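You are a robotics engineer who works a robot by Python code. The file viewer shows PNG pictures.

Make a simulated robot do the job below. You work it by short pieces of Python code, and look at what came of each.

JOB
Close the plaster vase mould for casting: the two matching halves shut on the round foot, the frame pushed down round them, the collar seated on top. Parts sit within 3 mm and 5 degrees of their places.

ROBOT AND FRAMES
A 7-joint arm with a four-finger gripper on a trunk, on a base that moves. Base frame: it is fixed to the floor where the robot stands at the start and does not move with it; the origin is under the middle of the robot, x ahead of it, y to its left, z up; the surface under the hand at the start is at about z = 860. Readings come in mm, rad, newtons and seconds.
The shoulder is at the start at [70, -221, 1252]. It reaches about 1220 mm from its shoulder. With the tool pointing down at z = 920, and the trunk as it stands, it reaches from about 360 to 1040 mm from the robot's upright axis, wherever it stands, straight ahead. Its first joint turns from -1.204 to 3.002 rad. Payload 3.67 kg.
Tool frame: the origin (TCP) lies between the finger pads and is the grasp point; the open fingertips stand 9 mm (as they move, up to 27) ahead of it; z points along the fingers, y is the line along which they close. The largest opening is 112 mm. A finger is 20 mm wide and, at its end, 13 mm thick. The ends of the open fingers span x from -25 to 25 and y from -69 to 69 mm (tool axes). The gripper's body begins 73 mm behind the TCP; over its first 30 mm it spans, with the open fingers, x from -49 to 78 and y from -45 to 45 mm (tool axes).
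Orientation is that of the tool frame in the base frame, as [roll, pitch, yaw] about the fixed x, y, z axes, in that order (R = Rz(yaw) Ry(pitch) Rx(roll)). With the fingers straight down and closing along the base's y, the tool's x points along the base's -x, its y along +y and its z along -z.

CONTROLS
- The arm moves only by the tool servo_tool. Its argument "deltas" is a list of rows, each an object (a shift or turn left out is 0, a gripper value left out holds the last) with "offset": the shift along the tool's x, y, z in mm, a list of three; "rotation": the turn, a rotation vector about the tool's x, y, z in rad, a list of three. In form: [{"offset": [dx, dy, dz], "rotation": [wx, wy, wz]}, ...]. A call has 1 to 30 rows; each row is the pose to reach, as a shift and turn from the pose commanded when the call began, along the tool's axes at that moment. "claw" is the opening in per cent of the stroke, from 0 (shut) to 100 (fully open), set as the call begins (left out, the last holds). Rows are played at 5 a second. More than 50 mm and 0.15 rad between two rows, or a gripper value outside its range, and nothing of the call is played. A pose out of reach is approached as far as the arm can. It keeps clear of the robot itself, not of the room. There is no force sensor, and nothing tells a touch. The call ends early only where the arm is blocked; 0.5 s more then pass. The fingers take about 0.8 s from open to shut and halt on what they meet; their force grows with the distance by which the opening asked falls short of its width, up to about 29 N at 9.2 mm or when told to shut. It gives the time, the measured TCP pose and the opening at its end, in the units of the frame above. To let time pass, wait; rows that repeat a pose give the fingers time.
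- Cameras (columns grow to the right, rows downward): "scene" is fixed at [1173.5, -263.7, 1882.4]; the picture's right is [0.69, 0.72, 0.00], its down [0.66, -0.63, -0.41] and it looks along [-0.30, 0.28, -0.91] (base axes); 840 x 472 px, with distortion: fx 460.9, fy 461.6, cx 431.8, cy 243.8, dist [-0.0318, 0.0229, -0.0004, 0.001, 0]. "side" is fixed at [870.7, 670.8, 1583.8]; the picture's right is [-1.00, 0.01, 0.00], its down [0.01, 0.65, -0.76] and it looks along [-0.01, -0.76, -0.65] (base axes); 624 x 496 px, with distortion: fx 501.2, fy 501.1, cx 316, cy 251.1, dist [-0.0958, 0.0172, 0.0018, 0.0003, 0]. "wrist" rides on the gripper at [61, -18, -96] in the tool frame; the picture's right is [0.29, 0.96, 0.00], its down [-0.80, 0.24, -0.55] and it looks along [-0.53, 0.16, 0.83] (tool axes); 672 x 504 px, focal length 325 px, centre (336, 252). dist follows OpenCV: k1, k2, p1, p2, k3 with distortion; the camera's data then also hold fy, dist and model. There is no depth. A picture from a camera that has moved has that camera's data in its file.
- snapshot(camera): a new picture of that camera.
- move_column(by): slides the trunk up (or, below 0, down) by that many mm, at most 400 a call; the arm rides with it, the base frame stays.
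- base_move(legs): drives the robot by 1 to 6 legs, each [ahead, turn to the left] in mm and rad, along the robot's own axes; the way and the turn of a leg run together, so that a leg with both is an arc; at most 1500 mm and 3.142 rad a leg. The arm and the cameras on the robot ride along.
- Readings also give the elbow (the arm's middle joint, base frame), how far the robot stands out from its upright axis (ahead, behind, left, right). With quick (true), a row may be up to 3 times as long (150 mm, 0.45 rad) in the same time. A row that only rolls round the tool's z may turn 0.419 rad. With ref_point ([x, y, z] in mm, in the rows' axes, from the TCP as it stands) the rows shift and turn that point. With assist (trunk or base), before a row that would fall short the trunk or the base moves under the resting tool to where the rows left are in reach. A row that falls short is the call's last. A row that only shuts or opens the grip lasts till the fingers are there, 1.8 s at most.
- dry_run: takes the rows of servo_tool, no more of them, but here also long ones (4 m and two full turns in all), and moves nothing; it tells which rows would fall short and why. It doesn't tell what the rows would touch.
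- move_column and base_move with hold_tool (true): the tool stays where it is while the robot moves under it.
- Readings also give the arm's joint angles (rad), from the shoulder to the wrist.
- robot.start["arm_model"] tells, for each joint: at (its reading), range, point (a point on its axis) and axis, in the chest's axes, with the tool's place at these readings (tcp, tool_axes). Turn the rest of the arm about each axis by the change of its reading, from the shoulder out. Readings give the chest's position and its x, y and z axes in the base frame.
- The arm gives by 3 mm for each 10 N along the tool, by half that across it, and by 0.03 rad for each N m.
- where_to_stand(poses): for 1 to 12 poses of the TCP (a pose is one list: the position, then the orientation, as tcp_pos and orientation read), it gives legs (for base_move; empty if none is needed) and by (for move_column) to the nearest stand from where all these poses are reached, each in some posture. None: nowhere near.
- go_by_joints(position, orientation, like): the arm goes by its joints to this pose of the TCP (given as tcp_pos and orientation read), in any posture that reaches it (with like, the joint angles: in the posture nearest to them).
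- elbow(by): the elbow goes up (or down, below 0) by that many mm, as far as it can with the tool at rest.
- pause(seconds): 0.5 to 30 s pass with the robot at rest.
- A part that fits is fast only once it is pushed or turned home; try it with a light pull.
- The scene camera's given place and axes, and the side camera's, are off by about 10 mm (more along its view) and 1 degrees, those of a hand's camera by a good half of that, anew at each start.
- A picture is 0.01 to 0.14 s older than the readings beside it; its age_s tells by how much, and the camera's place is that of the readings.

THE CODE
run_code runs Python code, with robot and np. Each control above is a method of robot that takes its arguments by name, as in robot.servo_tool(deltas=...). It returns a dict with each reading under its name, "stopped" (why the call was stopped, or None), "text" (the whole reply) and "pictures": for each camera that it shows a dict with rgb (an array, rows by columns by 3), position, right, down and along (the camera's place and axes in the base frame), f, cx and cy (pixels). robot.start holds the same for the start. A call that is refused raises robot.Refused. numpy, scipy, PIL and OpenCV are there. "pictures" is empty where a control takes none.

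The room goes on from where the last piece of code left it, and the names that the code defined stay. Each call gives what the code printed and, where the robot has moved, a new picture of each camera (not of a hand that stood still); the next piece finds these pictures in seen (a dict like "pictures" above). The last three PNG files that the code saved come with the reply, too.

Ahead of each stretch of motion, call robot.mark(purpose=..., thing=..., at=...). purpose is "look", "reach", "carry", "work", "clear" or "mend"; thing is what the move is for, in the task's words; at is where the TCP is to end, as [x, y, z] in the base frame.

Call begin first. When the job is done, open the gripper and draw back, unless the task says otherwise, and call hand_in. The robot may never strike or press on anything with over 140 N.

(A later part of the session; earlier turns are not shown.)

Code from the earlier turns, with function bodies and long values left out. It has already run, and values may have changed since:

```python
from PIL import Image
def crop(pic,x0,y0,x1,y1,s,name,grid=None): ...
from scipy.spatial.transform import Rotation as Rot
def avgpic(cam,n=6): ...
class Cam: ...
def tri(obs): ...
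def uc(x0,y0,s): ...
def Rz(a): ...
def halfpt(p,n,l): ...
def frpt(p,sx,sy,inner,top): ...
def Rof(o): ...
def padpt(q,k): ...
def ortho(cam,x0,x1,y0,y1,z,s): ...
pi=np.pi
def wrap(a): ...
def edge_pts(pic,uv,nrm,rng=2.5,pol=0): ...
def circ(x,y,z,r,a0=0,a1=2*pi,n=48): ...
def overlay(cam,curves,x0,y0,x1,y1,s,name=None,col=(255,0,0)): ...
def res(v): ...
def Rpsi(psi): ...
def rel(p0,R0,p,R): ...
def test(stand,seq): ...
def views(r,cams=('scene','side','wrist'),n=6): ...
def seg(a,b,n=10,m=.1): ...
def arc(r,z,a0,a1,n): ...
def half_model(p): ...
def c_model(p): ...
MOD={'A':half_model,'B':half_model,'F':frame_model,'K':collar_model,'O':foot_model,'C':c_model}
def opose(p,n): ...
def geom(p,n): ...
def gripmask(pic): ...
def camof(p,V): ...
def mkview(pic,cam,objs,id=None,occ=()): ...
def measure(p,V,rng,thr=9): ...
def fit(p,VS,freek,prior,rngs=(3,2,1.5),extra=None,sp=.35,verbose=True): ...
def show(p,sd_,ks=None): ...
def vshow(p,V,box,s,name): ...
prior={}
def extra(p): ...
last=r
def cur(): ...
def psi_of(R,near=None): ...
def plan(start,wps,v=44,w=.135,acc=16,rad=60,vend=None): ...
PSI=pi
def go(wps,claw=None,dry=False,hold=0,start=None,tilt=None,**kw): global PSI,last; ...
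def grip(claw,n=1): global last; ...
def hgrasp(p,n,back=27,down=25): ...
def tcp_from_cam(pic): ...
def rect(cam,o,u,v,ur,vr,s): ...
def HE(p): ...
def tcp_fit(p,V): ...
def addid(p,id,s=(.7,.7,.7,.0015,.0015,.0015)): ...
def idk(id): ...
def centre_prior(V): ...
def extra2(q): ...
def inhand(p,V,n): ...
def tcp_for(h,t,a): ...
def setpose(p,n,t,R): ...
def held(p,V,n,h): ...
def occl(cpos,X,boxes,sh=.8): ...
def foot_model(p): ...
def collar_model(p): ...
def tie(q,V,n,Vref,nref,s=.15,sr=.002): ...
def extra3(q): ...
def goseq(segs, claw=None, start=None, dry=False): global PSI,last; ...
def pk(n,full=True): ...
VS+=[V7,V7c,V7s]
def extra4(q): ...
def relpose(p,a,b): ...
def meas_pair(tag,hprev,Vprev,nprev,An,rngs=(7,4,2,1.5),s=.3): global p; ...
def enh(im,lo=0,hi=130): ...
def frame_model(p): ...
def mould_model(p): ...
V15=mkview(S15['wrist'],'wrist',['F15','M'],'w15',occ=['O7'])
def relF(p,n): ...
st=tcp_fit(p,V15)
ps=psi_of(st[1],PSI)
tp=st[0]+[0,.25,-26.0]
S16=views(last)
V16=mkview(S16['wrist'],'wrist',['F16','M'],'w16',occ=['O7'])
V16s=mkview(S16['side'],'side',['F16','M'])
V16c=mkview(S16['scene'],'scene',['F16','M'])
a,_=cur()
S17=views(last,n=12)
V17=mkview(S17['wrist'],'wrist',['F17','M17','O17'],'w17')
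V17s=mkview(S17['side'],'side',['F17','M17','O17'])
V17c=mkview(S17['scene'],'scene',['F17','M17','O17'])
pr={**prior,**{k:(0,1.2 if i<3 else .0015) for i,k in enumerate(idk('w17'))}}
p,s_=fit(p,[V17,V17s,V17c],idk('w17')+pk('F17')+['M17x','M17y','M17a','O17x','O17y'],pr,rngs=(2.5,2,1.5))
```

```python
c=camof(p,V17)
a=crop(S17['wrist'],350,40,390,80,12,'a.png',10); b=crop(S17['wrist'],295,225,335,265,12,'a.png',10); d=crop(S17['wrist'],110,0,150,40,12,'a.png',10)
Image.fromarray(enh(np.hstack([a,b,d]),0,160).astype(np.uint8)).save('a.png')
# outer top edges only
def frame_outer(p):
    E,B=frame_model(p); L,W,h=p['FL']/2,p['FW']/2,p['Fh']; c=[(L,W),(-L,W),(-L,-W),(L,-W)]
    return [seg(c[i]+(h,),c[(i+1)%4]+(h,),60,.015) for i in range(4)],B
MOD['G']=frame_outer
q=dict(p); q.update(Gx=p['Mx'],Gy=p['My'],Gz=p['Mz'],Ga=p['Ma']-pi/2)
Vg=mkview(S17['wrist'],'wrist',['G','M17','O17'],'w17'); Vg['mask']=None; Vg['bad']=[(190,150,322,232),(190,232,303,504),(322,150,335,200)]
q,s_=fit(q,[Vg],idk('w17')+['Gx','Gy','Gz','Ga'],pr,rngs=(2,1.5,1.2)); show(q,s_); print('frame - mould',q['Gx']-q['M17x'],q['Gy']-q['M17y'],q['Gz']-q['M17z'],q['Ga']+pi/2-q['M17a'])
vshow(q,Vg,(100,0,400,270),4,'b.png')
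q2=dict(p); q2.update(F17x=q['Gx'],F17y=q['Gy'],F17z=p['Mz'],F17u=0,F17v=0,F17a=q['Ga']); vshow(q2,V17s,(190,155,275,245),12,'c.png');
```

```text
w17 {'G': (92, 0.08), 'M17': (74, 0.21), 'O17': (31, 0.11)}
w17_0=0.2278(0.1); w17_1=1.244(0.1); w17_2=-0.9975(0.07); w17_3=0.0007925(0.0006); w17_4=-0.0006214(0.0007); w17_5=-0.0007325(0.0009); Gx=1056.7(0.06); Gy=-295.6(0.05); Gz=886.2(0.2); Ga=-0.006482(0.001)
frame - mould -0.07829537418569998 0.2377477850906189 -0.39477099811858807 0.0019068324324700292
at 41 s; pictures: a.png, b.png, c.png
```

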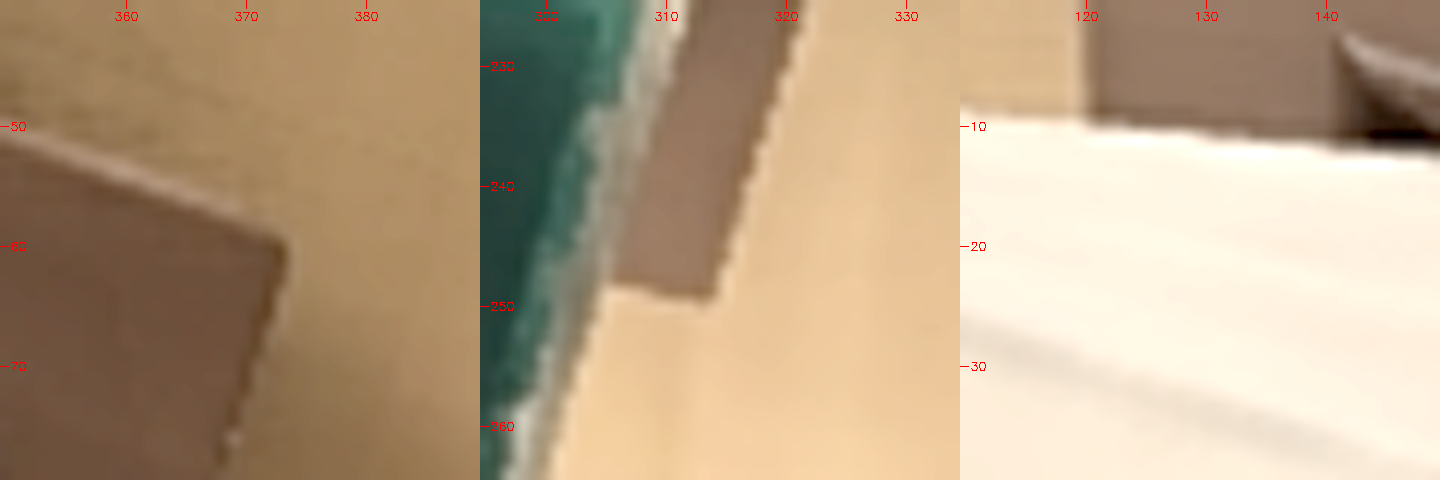

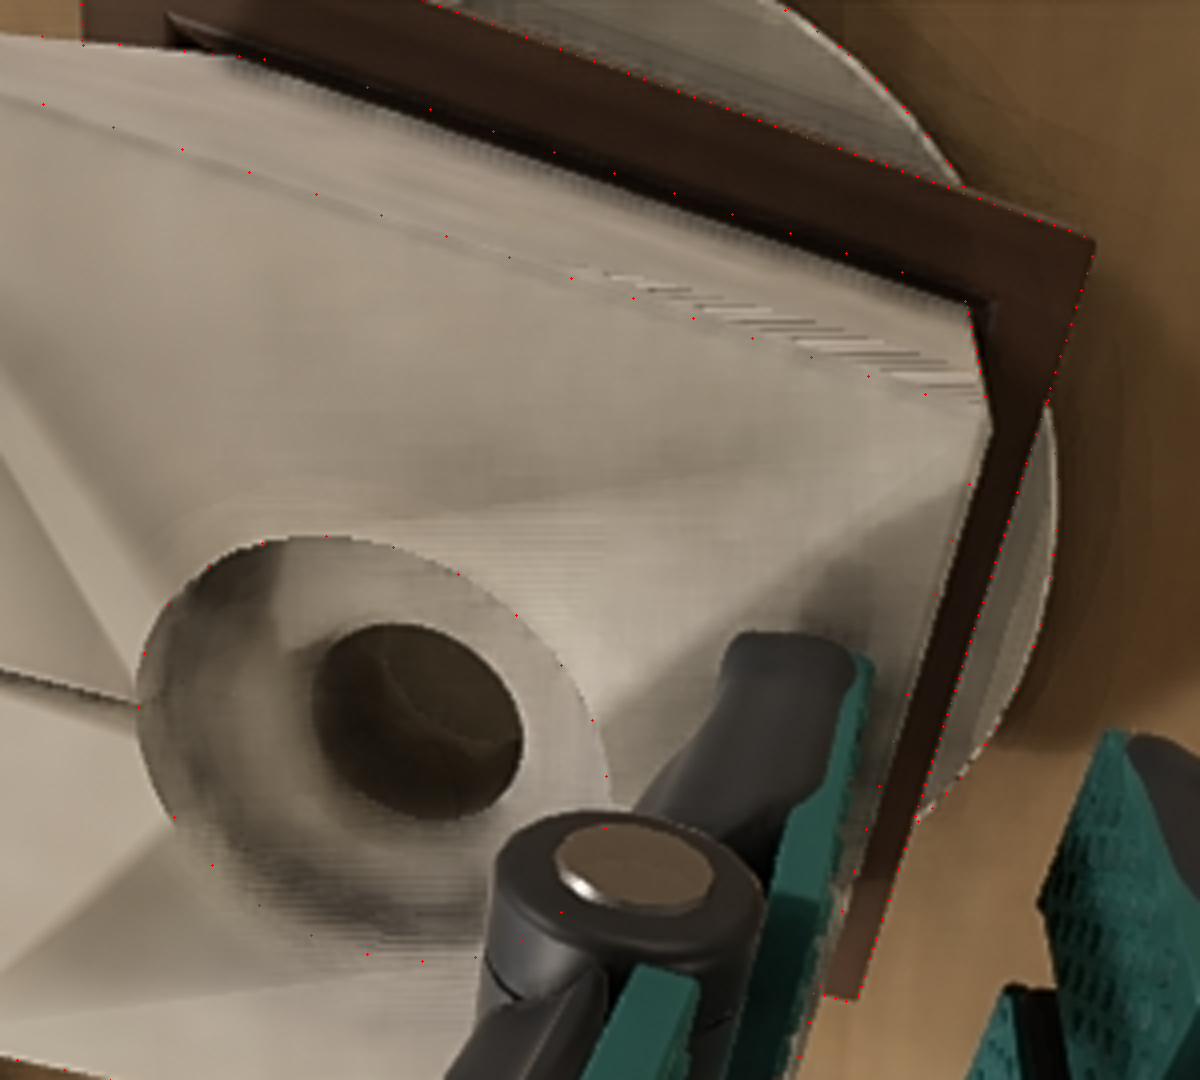

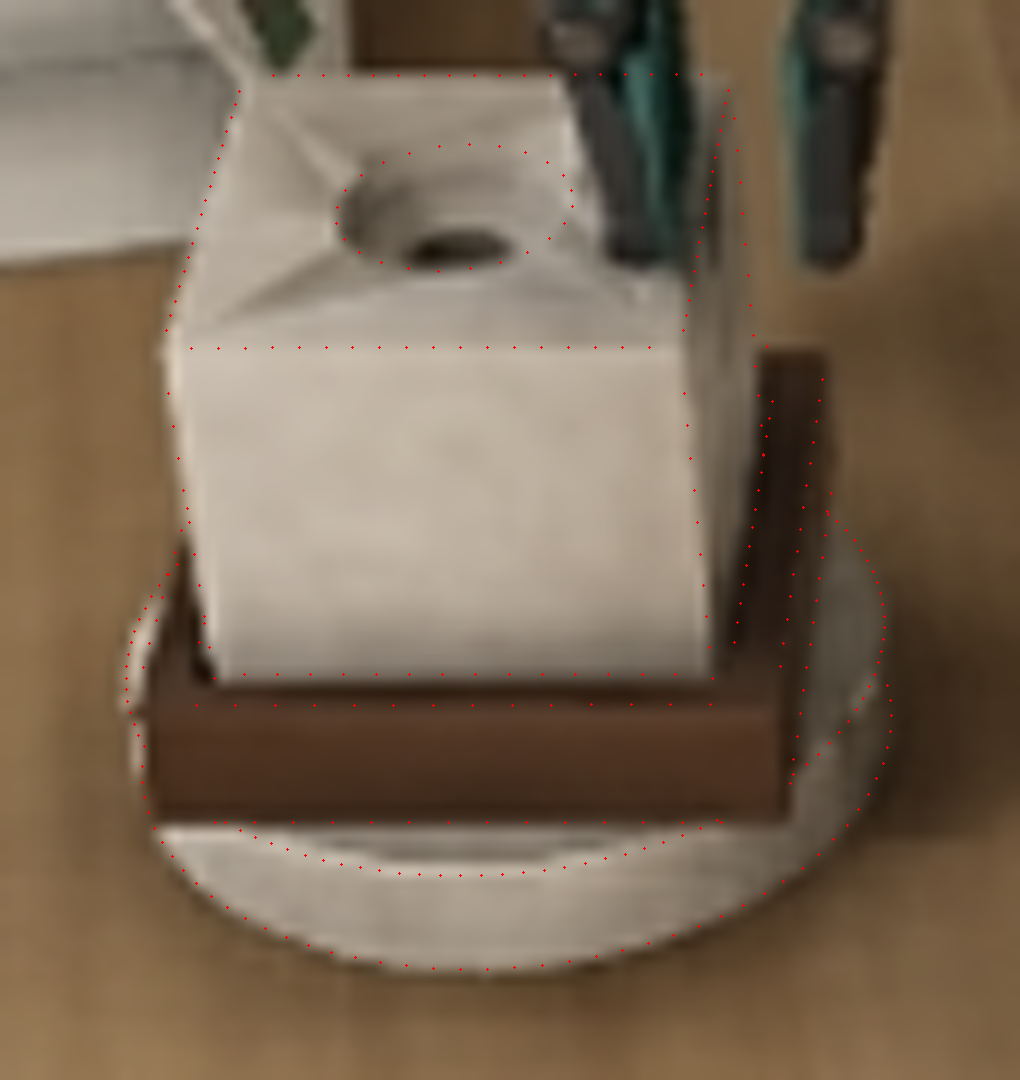

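```python
psK=pi+.26; gK=np.array([p['Kx'],p['Ky'],p['Kz']+25-20]); a,_=cur()
wps=[[a[0],a[1],1060,PSI],[gK[0],gK[1],1045,psK],[gK[0],gK[1],950,psK]]
Q=go(wps+[list(gK)+[psK]],dry=True,rad=[35,60,5],acc=14)
```

```text
19 every row is in reach
at 41 s; pictures: scene, wrist, side
```

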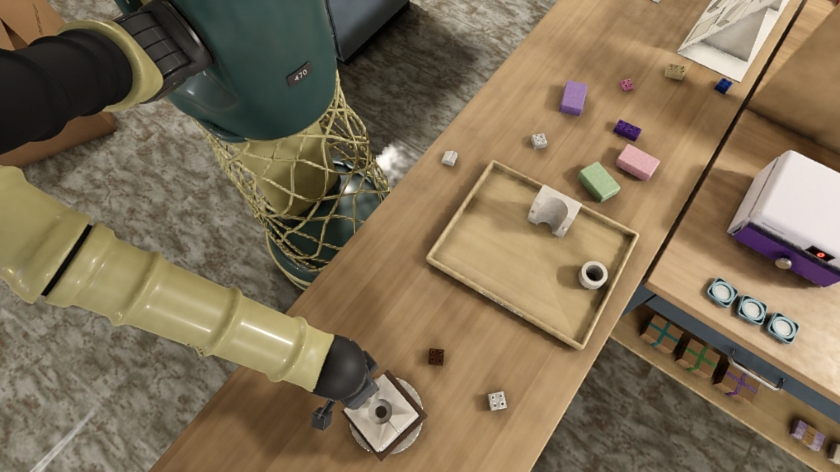

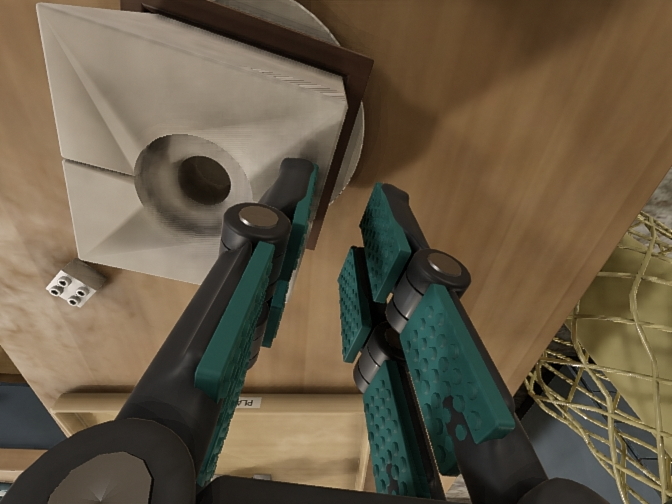

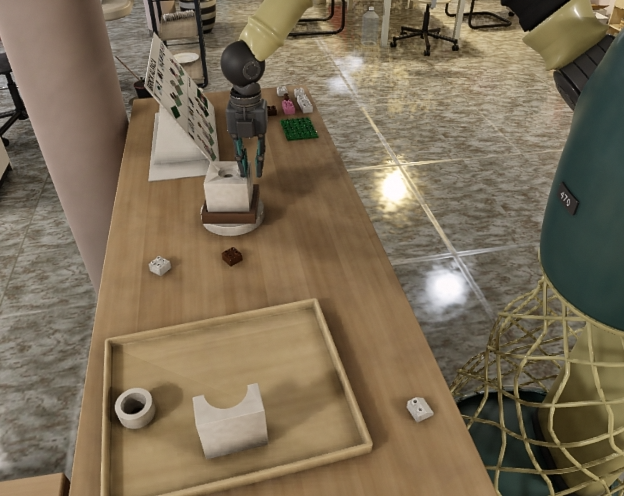

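```python
robot.mark(purpose='reach',thing='collar',at=[float(x) for x in gK])
go(wps,claw=72,rad=[35,60],acc=14)
S18=views(last)
addid(p,'w18'); V18=mkview(S18['wrist'],'wrist',['K'],'w18'); centre_prior(V18)
vshow(p,V18,(0,0,672,504),2,'a.png')
p,s_=fit(p,[V18],idk('w18'),{**prior,**{k:(0,1.5 if i<3 else .0015) for i,k in enumerate(idk('w18'))}},rngs=(6,3,2,1.5)); show(p,s_)
st=tcp_fit(p,V18); print(st[0],Rot.from_matrix(st[1]).as_euler('xyz'))
vshow(p,V18,(240,90,420,270),6,'b.png');
```

```text
target [1152.245  241.846  950.       3.402] rows 18 | tcp [1151.3, 242.3, 951.1] [3.137, 0.001, -2.878] grip 81.3 stopped None t 45.6 q [1.904, -0.309, 0.403, 0.874, -0.325, -1.047, 0.382]
w18 {'K': (6, 0.3)}
w18_0=-0.4533(0.5); w18_1=-0.6037(0.3); w18_2=0.161(1); w18_3=9.99e-05(0.001); w18_4=-7.513e-05(0.001); w18_5=-1.353e-05(0.001)
[1153.518  241.736  950.612] [ 3.138  0.004 -2.877]
at 46 s; pictures: scene, wrist, side, a.png, b.png
```

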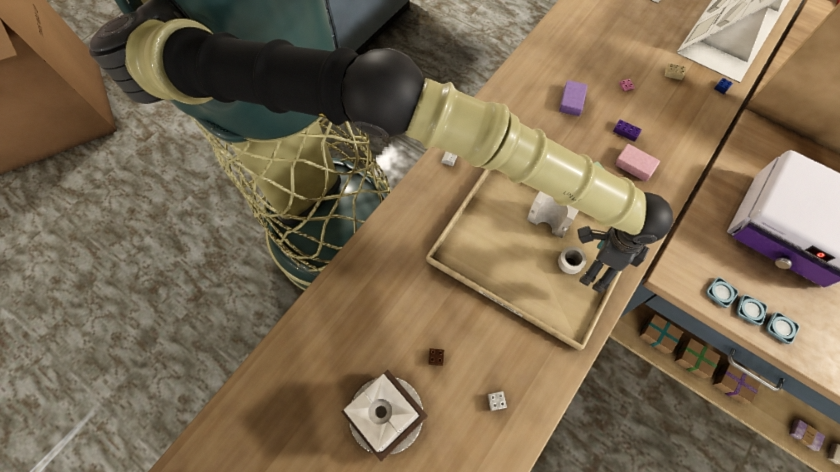

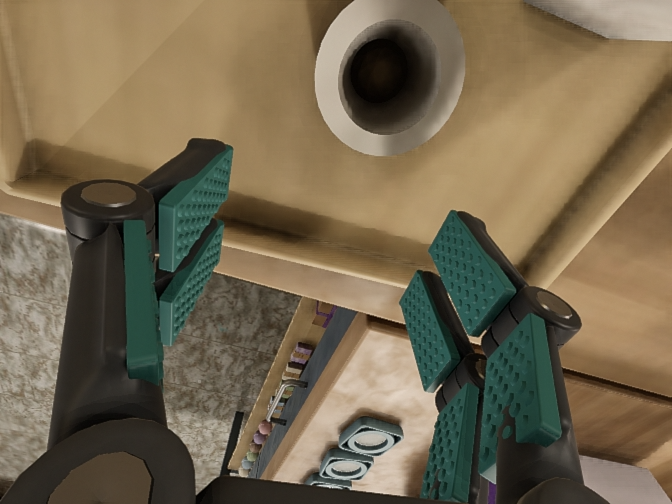

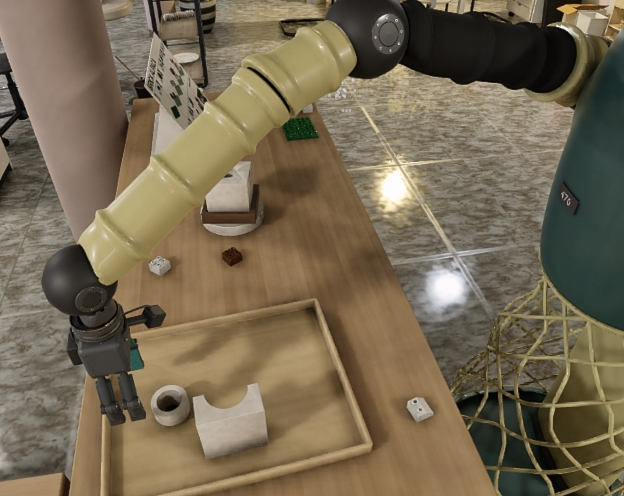

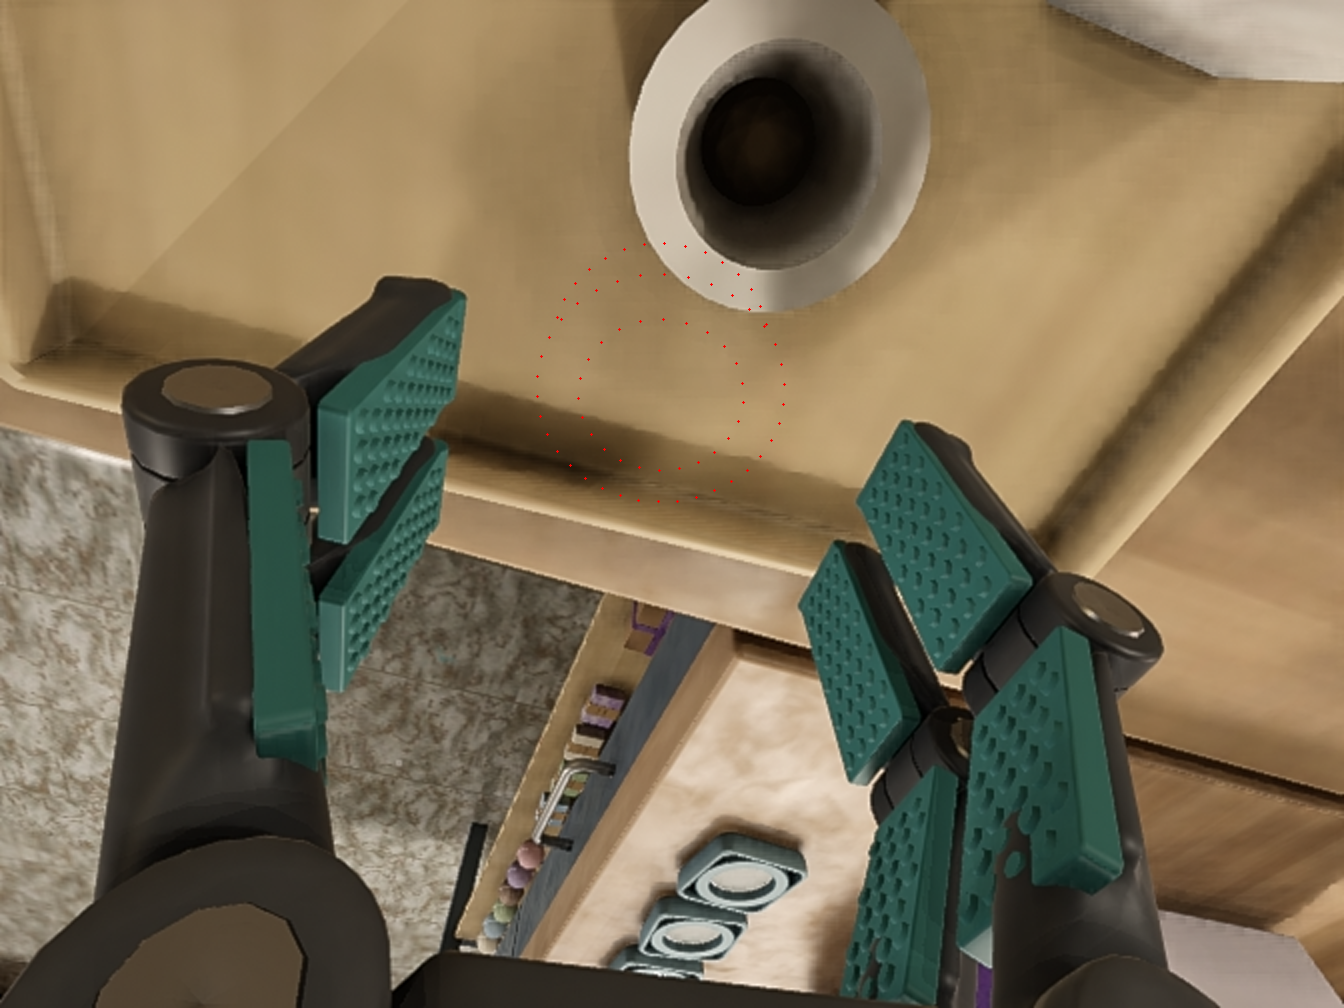

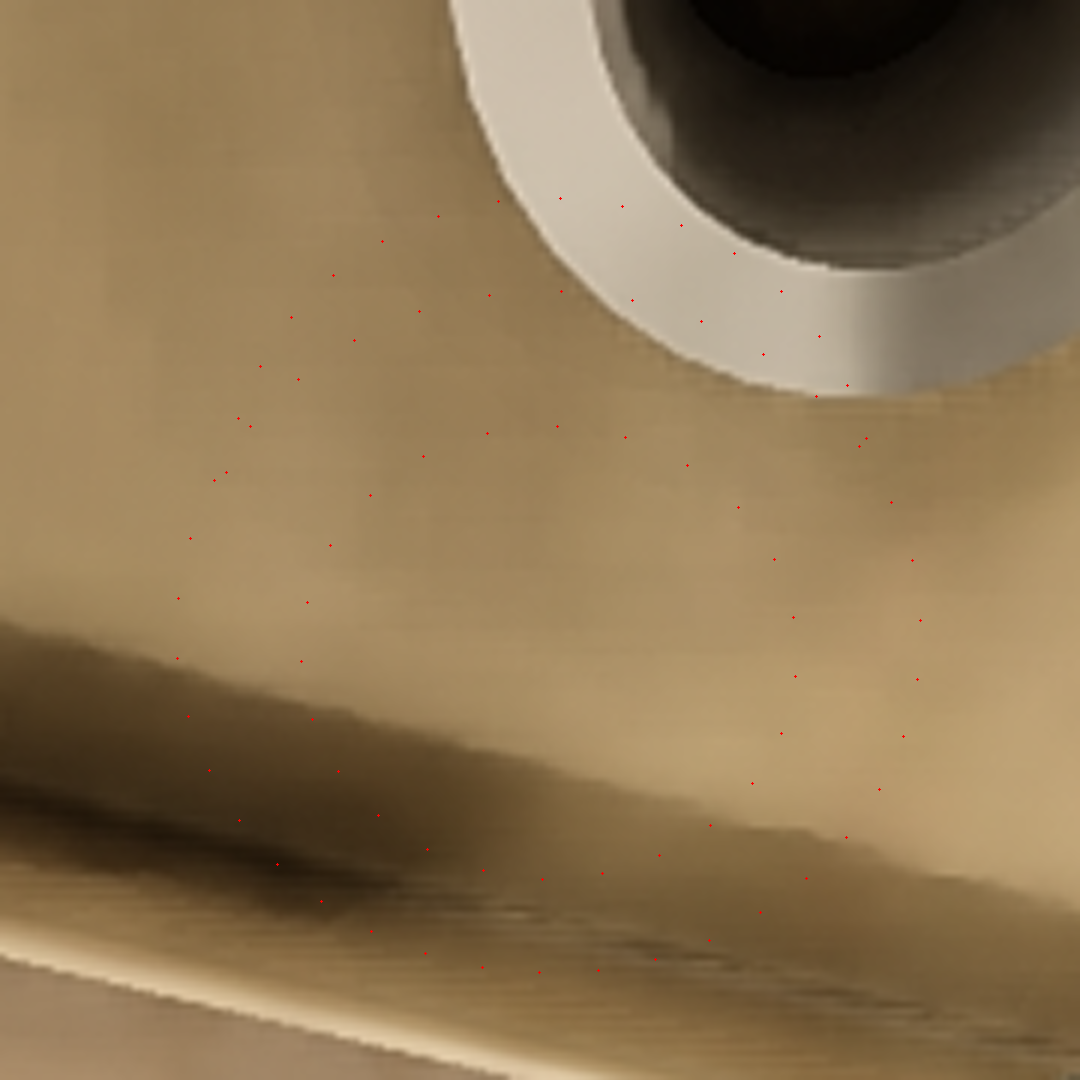

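```python
for k in idk('w18'): p[k]=prior[k][0]
cs=camof(p,VS[0]); cd=camof(p,VS[1]); cwz=camof(p,V18)
X=tri([(cs,(572,258)),(cd,(169,401))]); print('tri',X, 'wrist',cwz.onz([(389,76)],p['Kz']))
X=cwz.onz([(389,78)],p['Kz'])[0]
p.update(K18x=X[0],K18y=X[1],K18z=p['Kz'],K18u=0.,K18v=0.)
V18=mkview(S18['wrist'],'wrist',['K18'],'w18'); centre_prior(V18); V18['mask']=None
V18s=mkview(S18['side'],'side',['K18','C']); V18c=mkview(S18['scene'],'scene',['K18'])
p,s_=fit(p,[V18],['K18x','K18y'],prior,rngs=(8,4,2))
p,s_=fit(p,[V18,V18s,V18c],idk('w18')+['K18x','K18y','K18z','K18u','K18v'],prior,rngs=(2.5,2,1.5)); show(p,s_)
print('moved by',p['K18x']-p['Kx'],p['K18y']-p['Ky'],p['K18z']-p['Kz'])
vshow(p,V18,(290,0,490,170),5,'a.png')
d1=np.abs(S18['side']['rgb'].astype(int)-S17['side']['rgb']).sum(2); d2=np.abs(S18['scene']['rgb'].astype(int)-S17['scene']['rgb']).sum(2)
Image.fromarray(np.clip(np.hstack([d1[:472],d2])*2,0,255).astype(np.uint8)).save('b.png')
vshow(p,V18s,(90,355,290,470),6,'c.png');
```

```text
tri [1095.704  235.032  896.342] wrist [[1094.899  233.853  900.166]]
w18 {'K18': (54, 0.64)}
w18 {'K18': (48, 0.31)}
side {'K18': (78, 0.15), 'C': (34, 0.26)}
scene {'K18': (76, 0.1)}
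w18_0=1.333(0.2); w18_1=0.05101(0.2); w18_2=-0.8552(0.2); w18_3=0.0009699(0.001); w18_4=0.0006356(0.001); w18_5=0.001126(0.001); K18x=1096.2(0.1); K18y=235.8(0.1); K18z=900.1(0.2); K18u=0.006467(0.004); K18v=-0.01232(0.007)
moved by -56.018400847574185 -6.0335529993336365 -0.06557286233885407
at 46 s; pictures: a.png, b.png, c.png
```

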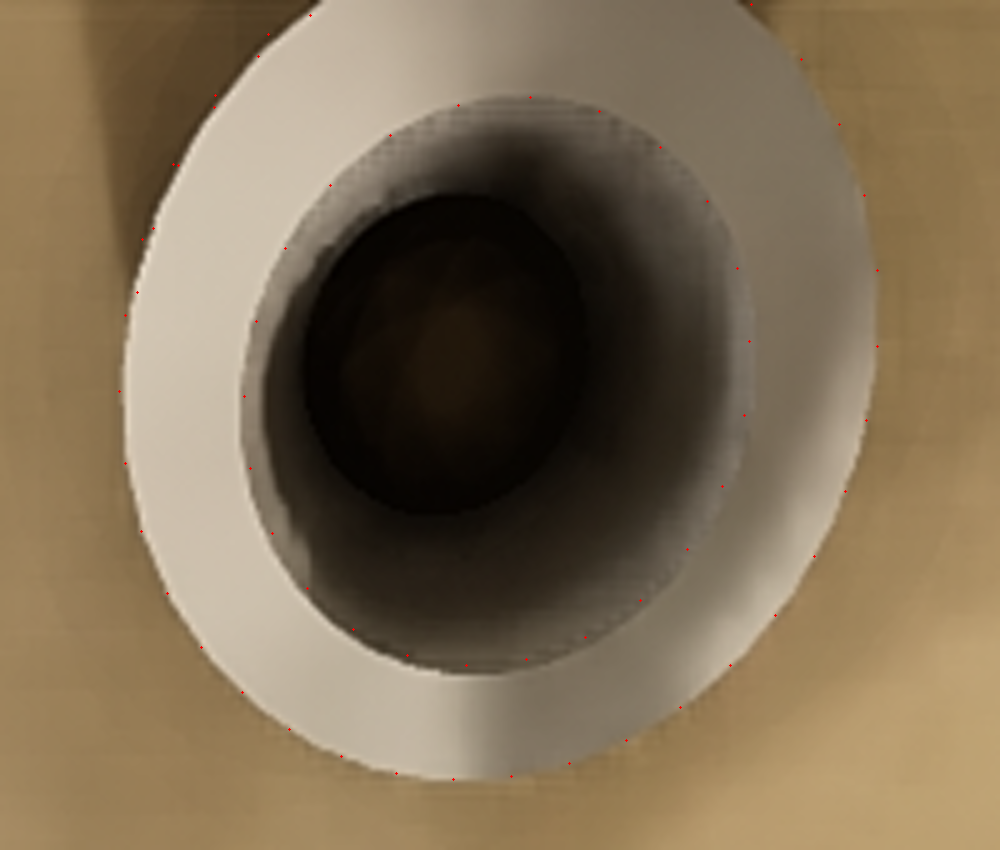

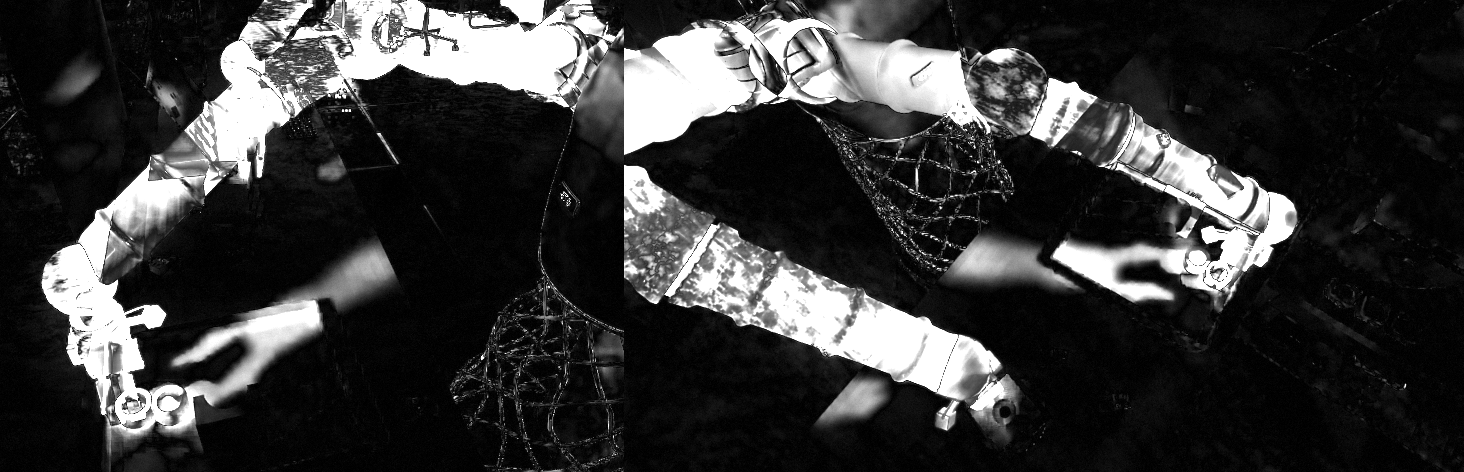

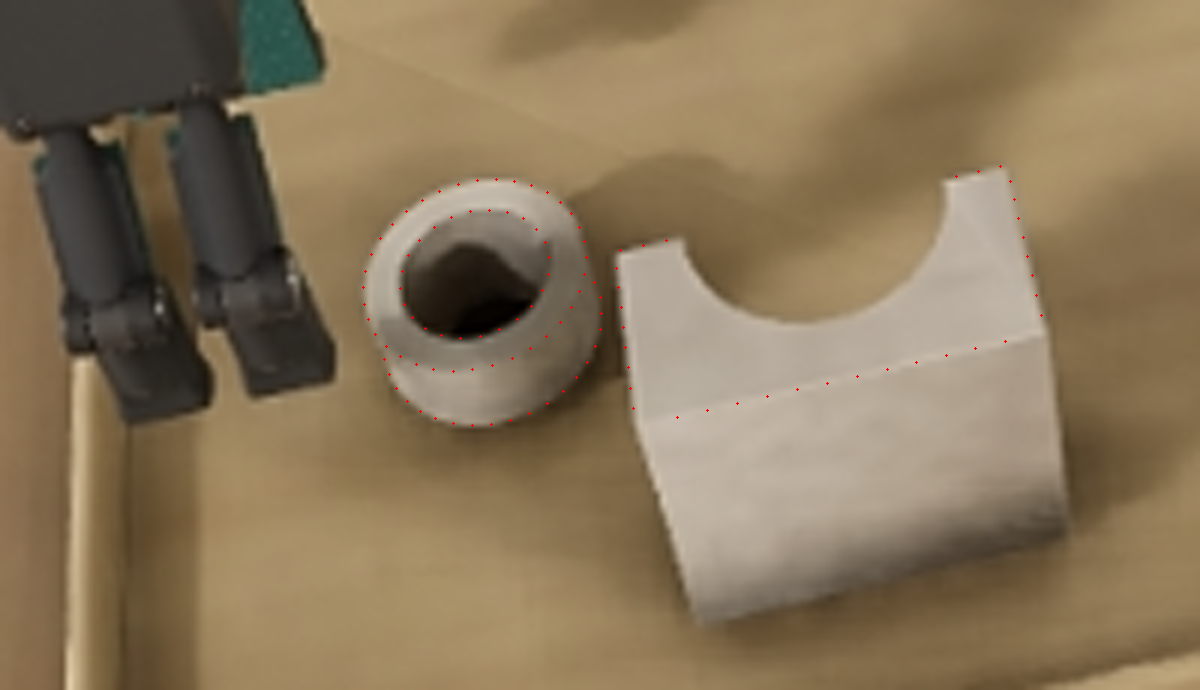

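```python
st=tcp_fit(p,V18); gK=np.array([p['K18x'],p['K18y'],p['Kz']+25-19]); print(st[0],gK)
robot.mark(purpose='reach',thing='collar',at=[float(x) for x in gK])
go([[gK[0],gK[1],944,psK],list(gK)+[psK]],start=st,v=22,acc=11,vend=7,rad=28)
S19=views(last)
addid(p,'w19'); V19=mkview(S19['wrist'],'wrist',['K19'],'w19'); centre_prior(V19)
p.update(K19x=p['K18x'],K19y=p['K18y'],K19z=p['Kz'])
p,s_=fit(p,[V19],idk('w19')+['K19x','K19y'],{**prior,'K19x':(p['K18x'],1),'K19y':(p['K18y'],1)},rngs=(8,4,2,1.5)); show(p,s_)
print('collar top in hand',inhand(p,V19,'K19')[0])
vshow(p,V19,(120,80,560,400),3,'a.png');
```

```text
[1152.431  243.236  951.775] [1096.226  235.813  906.166]
target [1096.226  235.813  906.166    3.402] rows 6 | tcp [1095.9, 234.2, 906.1] [-3.139, -0.001, -2.883] grip 81.3 stopped None t 47.1 q [1.946, -0.283, 0.445, 1.101, -0.412, -0.894, 0.492]
w19 {'K19': (69, 0.28)}
w19_0=-0.452(0.5); w19_1=0.8071(0.4); w19_2=-2.083(0.3); w19_3=-0.0006728(0.001); w19_4=-0.0003308(0.001); w19_5=0.0005548(0.001); K19x=1096.1(0.5); K19y=235.8(0.5)
collar top in hand [-0.059  0.835  8.174]
at 47 s; pictures: scene, wrist, side, a.png
```

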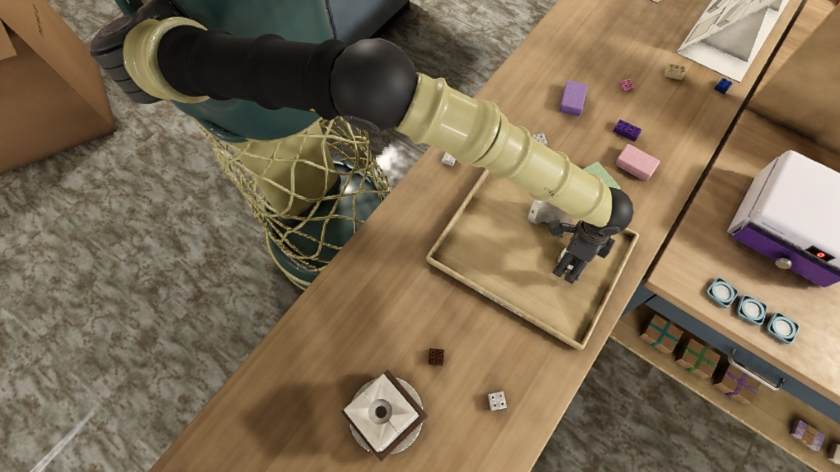

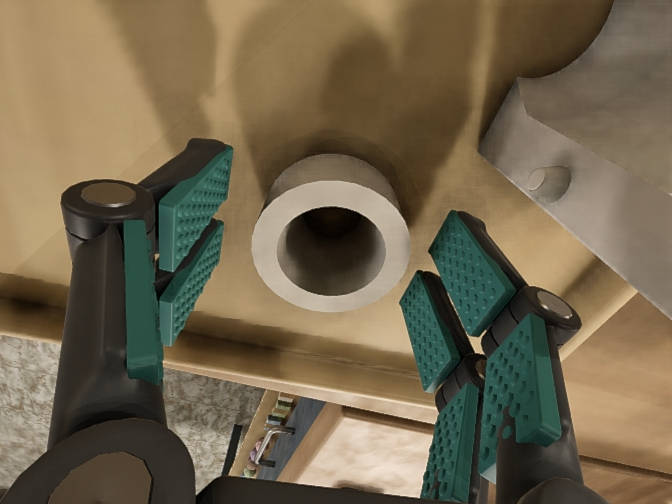

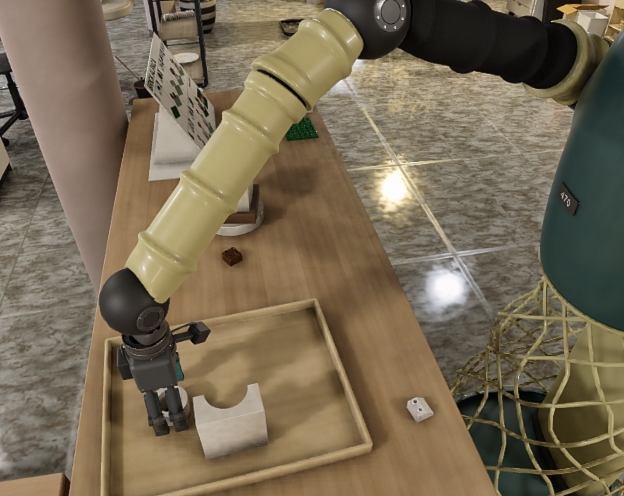

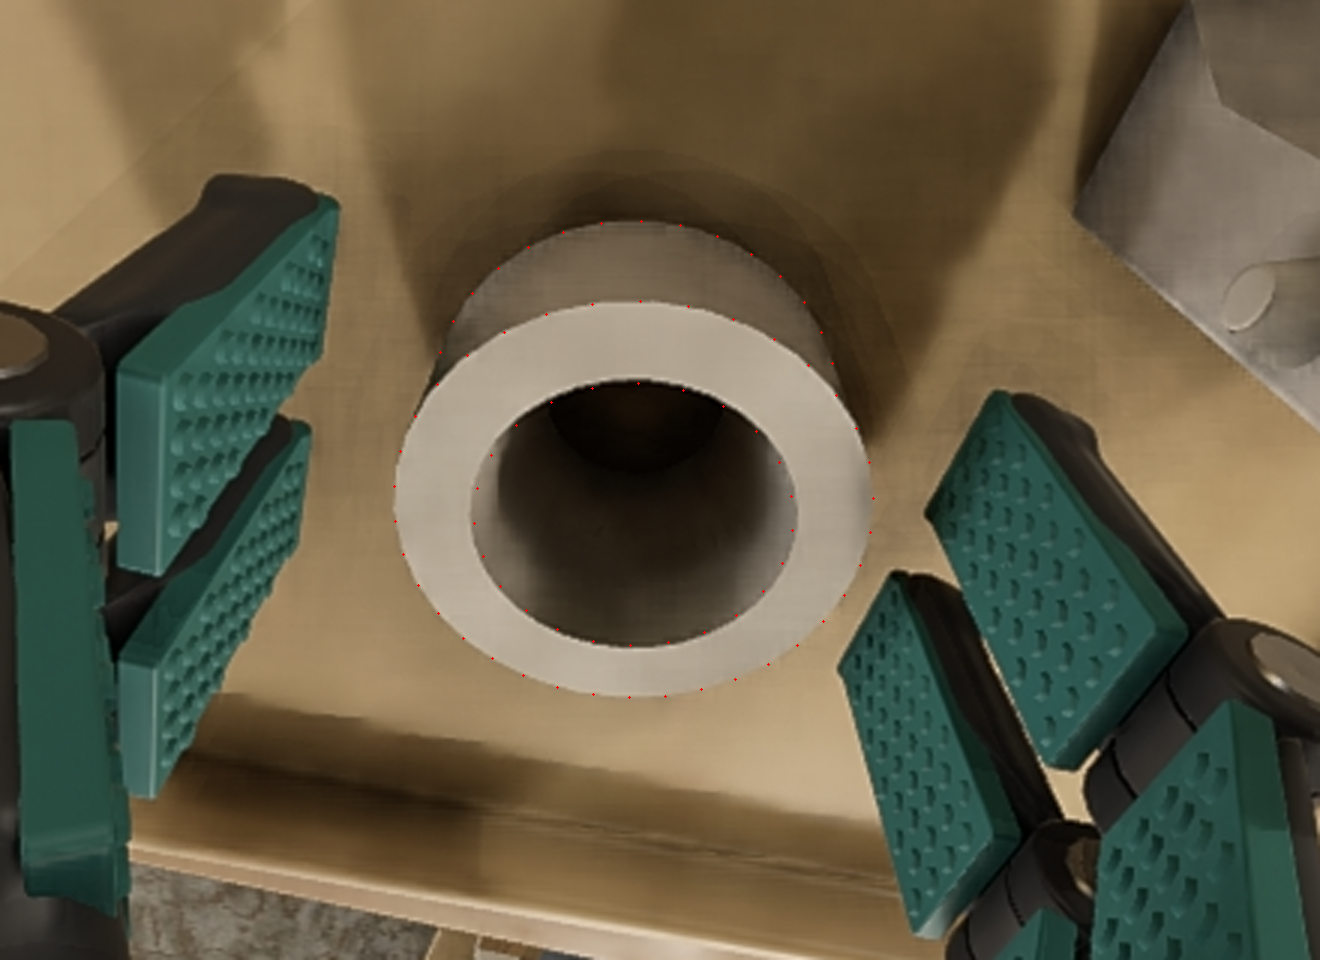

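```python
grip(40)
S20=views(last)
addid(p,'w20'); V20=mkview(S20['wrist'],'wrist',['K20'],'w20'); centre_prior(V20)
p.update(K20x=p['K19x'],K20y=p['K19y'],K20z=p['Kz'],K20u=0.,K20v=0.,K20a=0.)
pr={**prior,'K20x':(p['K18x'],1),'K20y':(p['K18y'],1),'K20z':(p['Kz'],.5),'K20u':(0,.01),'K20v':(0,.01),'KR':(29.1,.15)}
p,s_=fit(p,[V20],idk('w20')+['K20x','K20y','K20z','K20u','K20v','Kr','KR','KT'],pr,rngs=(6,3,2,1.5)); show(p,s_)
hK=inhand(p,V20,'K20'); print('collar top in hand',hK[0],hK[1][:,2],last['grip_width'])
assert 54<last['grip_width']<62 and np.linalg.norm(hK[0][:2])<3
seat=np.array([p['M17x'],p['M17y'],p['Mz']+p['H']])
tp=seat+[0,0,p['KT']+7+11]-Rpsi(psK)@hK[0]; print(tp)
robot.mark(purpose='carry',thing='collar',at=[float(tp[0]),float(tp[1]),float(tp[2]-18)])
st=tcp_fit(p,V20)
go([[st[0][0],st[0][1],985,psK],[tp[0]+10,tp[1]+160,1068,psK],[tp[0],tp[1],1068,psK],list(tp)+[psK]],start=st,rad=[40,60,22],acc=13,vend=9)
S21=views(last)
addid(p,'w21'); V21=mkview(S21['wrist'],'wrist',['K21','M17','G','O17'],'w21'); centre_prior(V21); held(p,V21,'K21',hK)
for k in 'xyza': p['G'+k]=q['G'+k]
V21s=mkview(S21['side'],'side',['K21','M17']); V21c=mkview(S21['scene'],'scene',['K21','M17'])
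vshow(p,V21,(0,0,672,504),2,'a.png'); vshow(p,V21s,(185,120,285,245),9,'b.png');
```

```text
tcp [1096.4, 233.9, 906.3] [-3.139, -0.001, -2.883] grip 56.3 stopped None t 47.9
w20 {'K20': (52, 0.09)}
w20_0=-0.1209(0.5); w20_1=-0.2411(0.5); w20_2=-0.4605(0.5); w20_3=0.0002191(0.001); w20_4=-3.09e-05(0.001); w20_5=0.0006087(0.001); K20x=1096.5(0.5); K20y=234.7(0.5); K20z=900.0(0.4); K20u=-0.001951(0.004); K20v=0.002971(0.003); Kr=19.9(0.09); KR=29.1(0.1); KT=26.6(0.4)
collar top in hand [ 0.078 -0.254  6.469] [-0.003 -0.001 -1.   ] 56.3
[1056.829 -295.59  1036.956]
target [1056.829 -295.59  1036.956    3.402] rows 18 | tcp [1053.6, -295.7, 1037.4] [-3.139, -0.001, -2.883] grip 56.3 stopped None t 52.4 q [2.375, 0.435, 0.187, 1.676, -0.635, -0.81, 0.099]
at 52 s; pictures: scene, wrist, side, a.png, b.png
```

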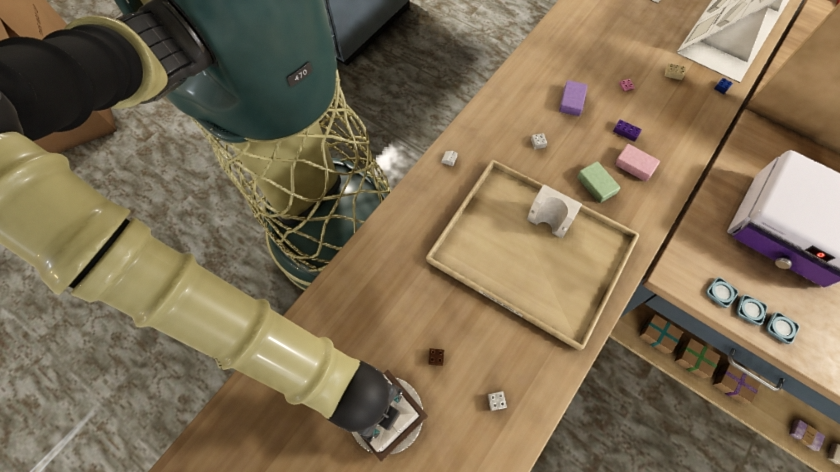

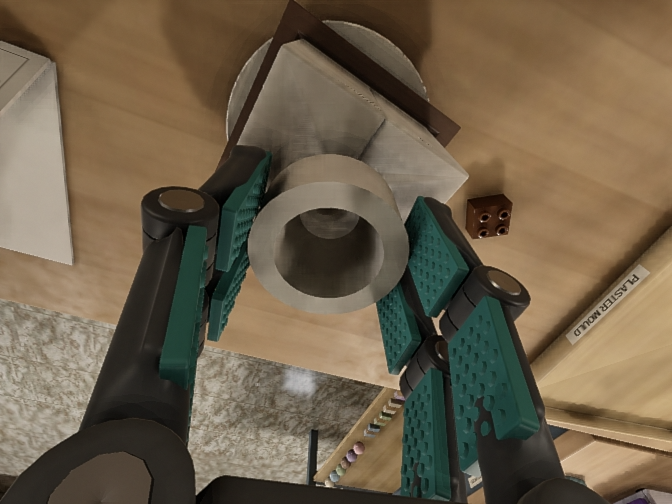

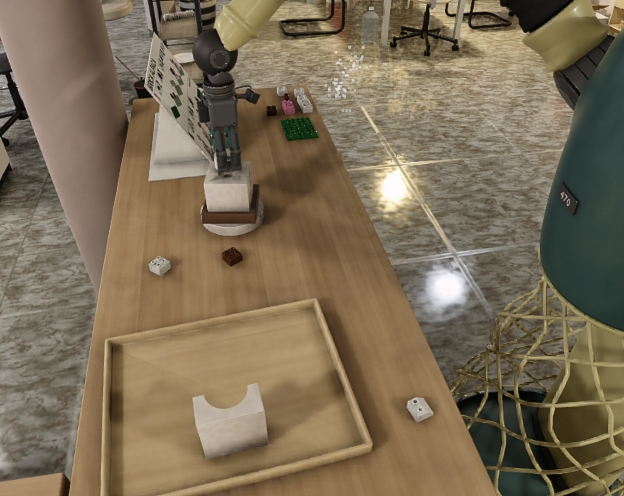

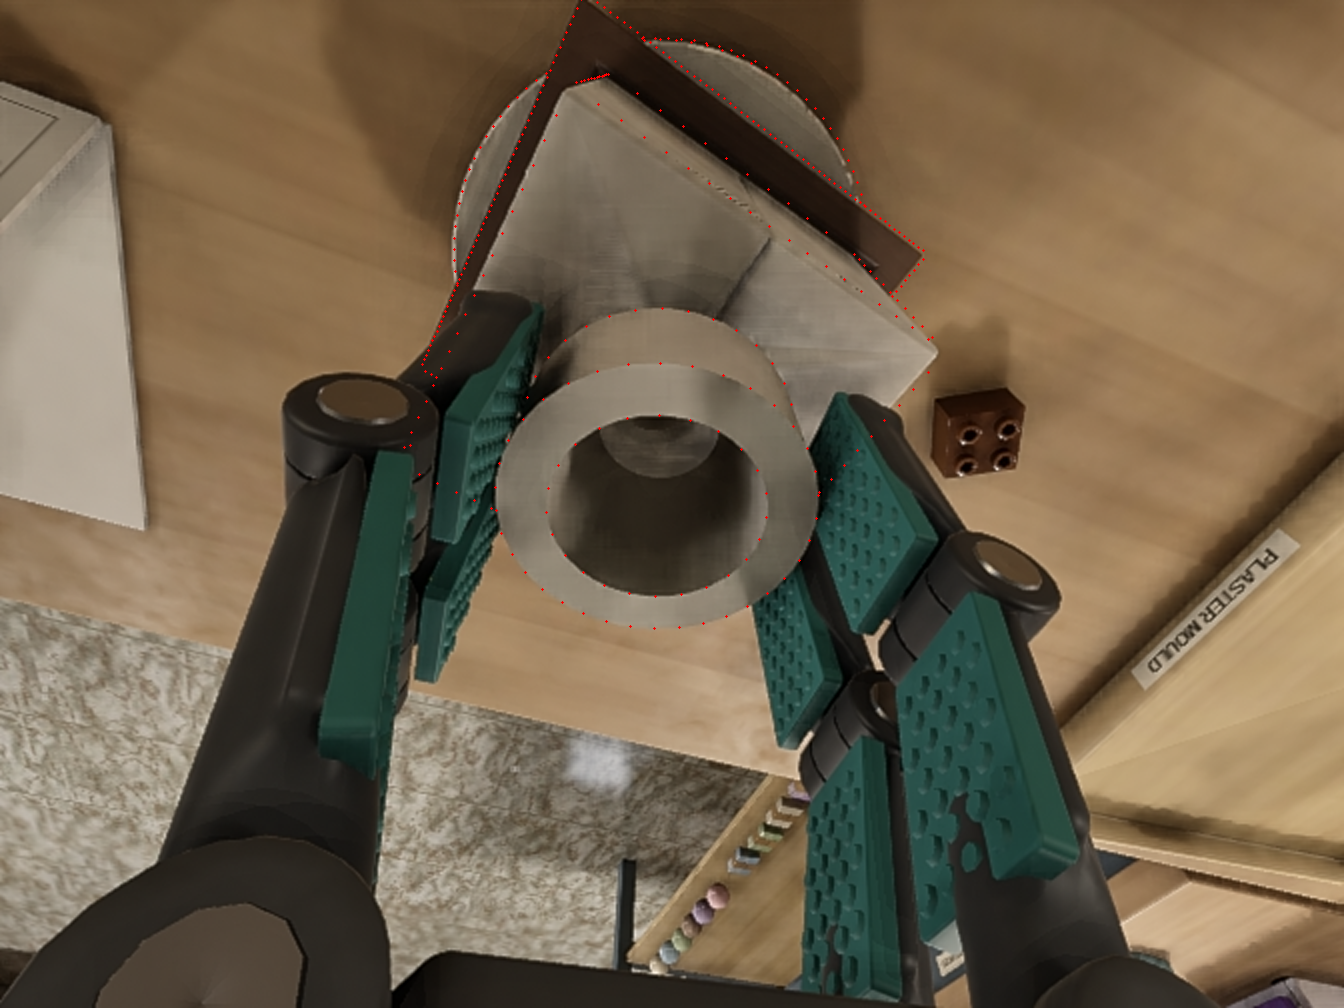

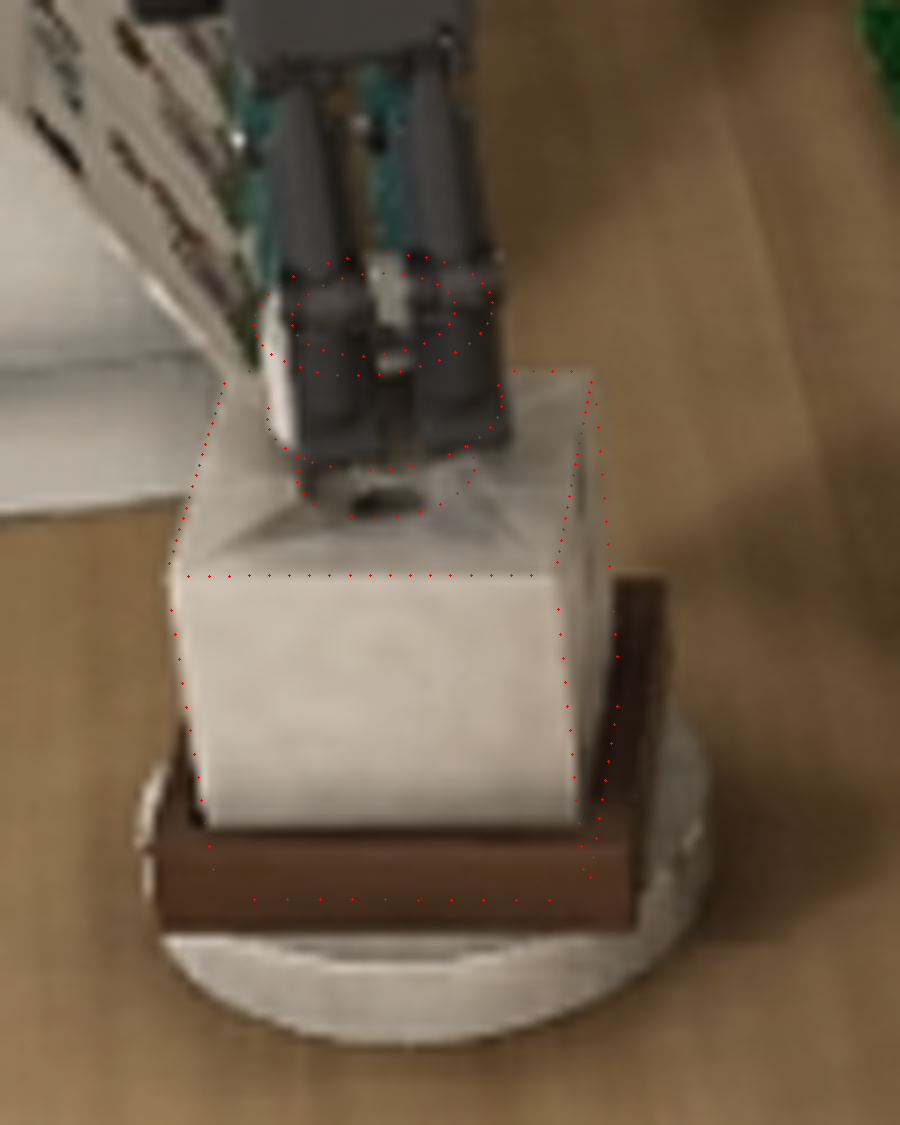

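```python
V21['bad']=[(205,143,275,260),(405,195,480,330)]
pr={**prior,**{k:(prior[k][0],1.2 if i<3 else .0015) for i,k in enumerate(idk('w21'))}}
p,s_=fit(p,[V21],idk('w21')+pk('K21'),pr,rngs=(4,2.5,1.5),extra=lambda q:tie(q,V21,'K21',V20,'K20',.4,.005)); show(p,s_)
tK,RK=opose(p,'K21'); print('spigot bottom - seat',tK+RK@[0,0,-34]-seat,RK[:,2]); st=tcp_fit(p,V21); print(st[0],Rot.from_matrix(st[1]).as_euler('xyz'))
vshow(p,V21,(200,0,500,330),4,'a.png');
```

```text
w21 {'K21': (47, 0.12), 'M17': (44, 0.35), 'G': (105, 0.07), 'O17': (53, 0.15)}
w21_0=1.431(0.2); w21_1=0.4396(0.2); w21_2=-0.843(0.1); w21_3=0.002118(0.0008); w21_4=-0.00194(0.0007); w21_5=0.0004476(0.0006); K21x=1054.4(0.1); K21y=-295.3(0.1); K21z=1031.4(0.2); K21a=-0.001553(0.005); K21u=-0.003393(0.003); K21v=0.003809(0.002)
spigot bottom - seat [-2.543  0.398 11.516] [0.004 0.003 1.   ]
[1054.456 -295.041 1037.8  ] [-3.138 -0.001 -2.884]
at 52 s; pictures: a.png
```

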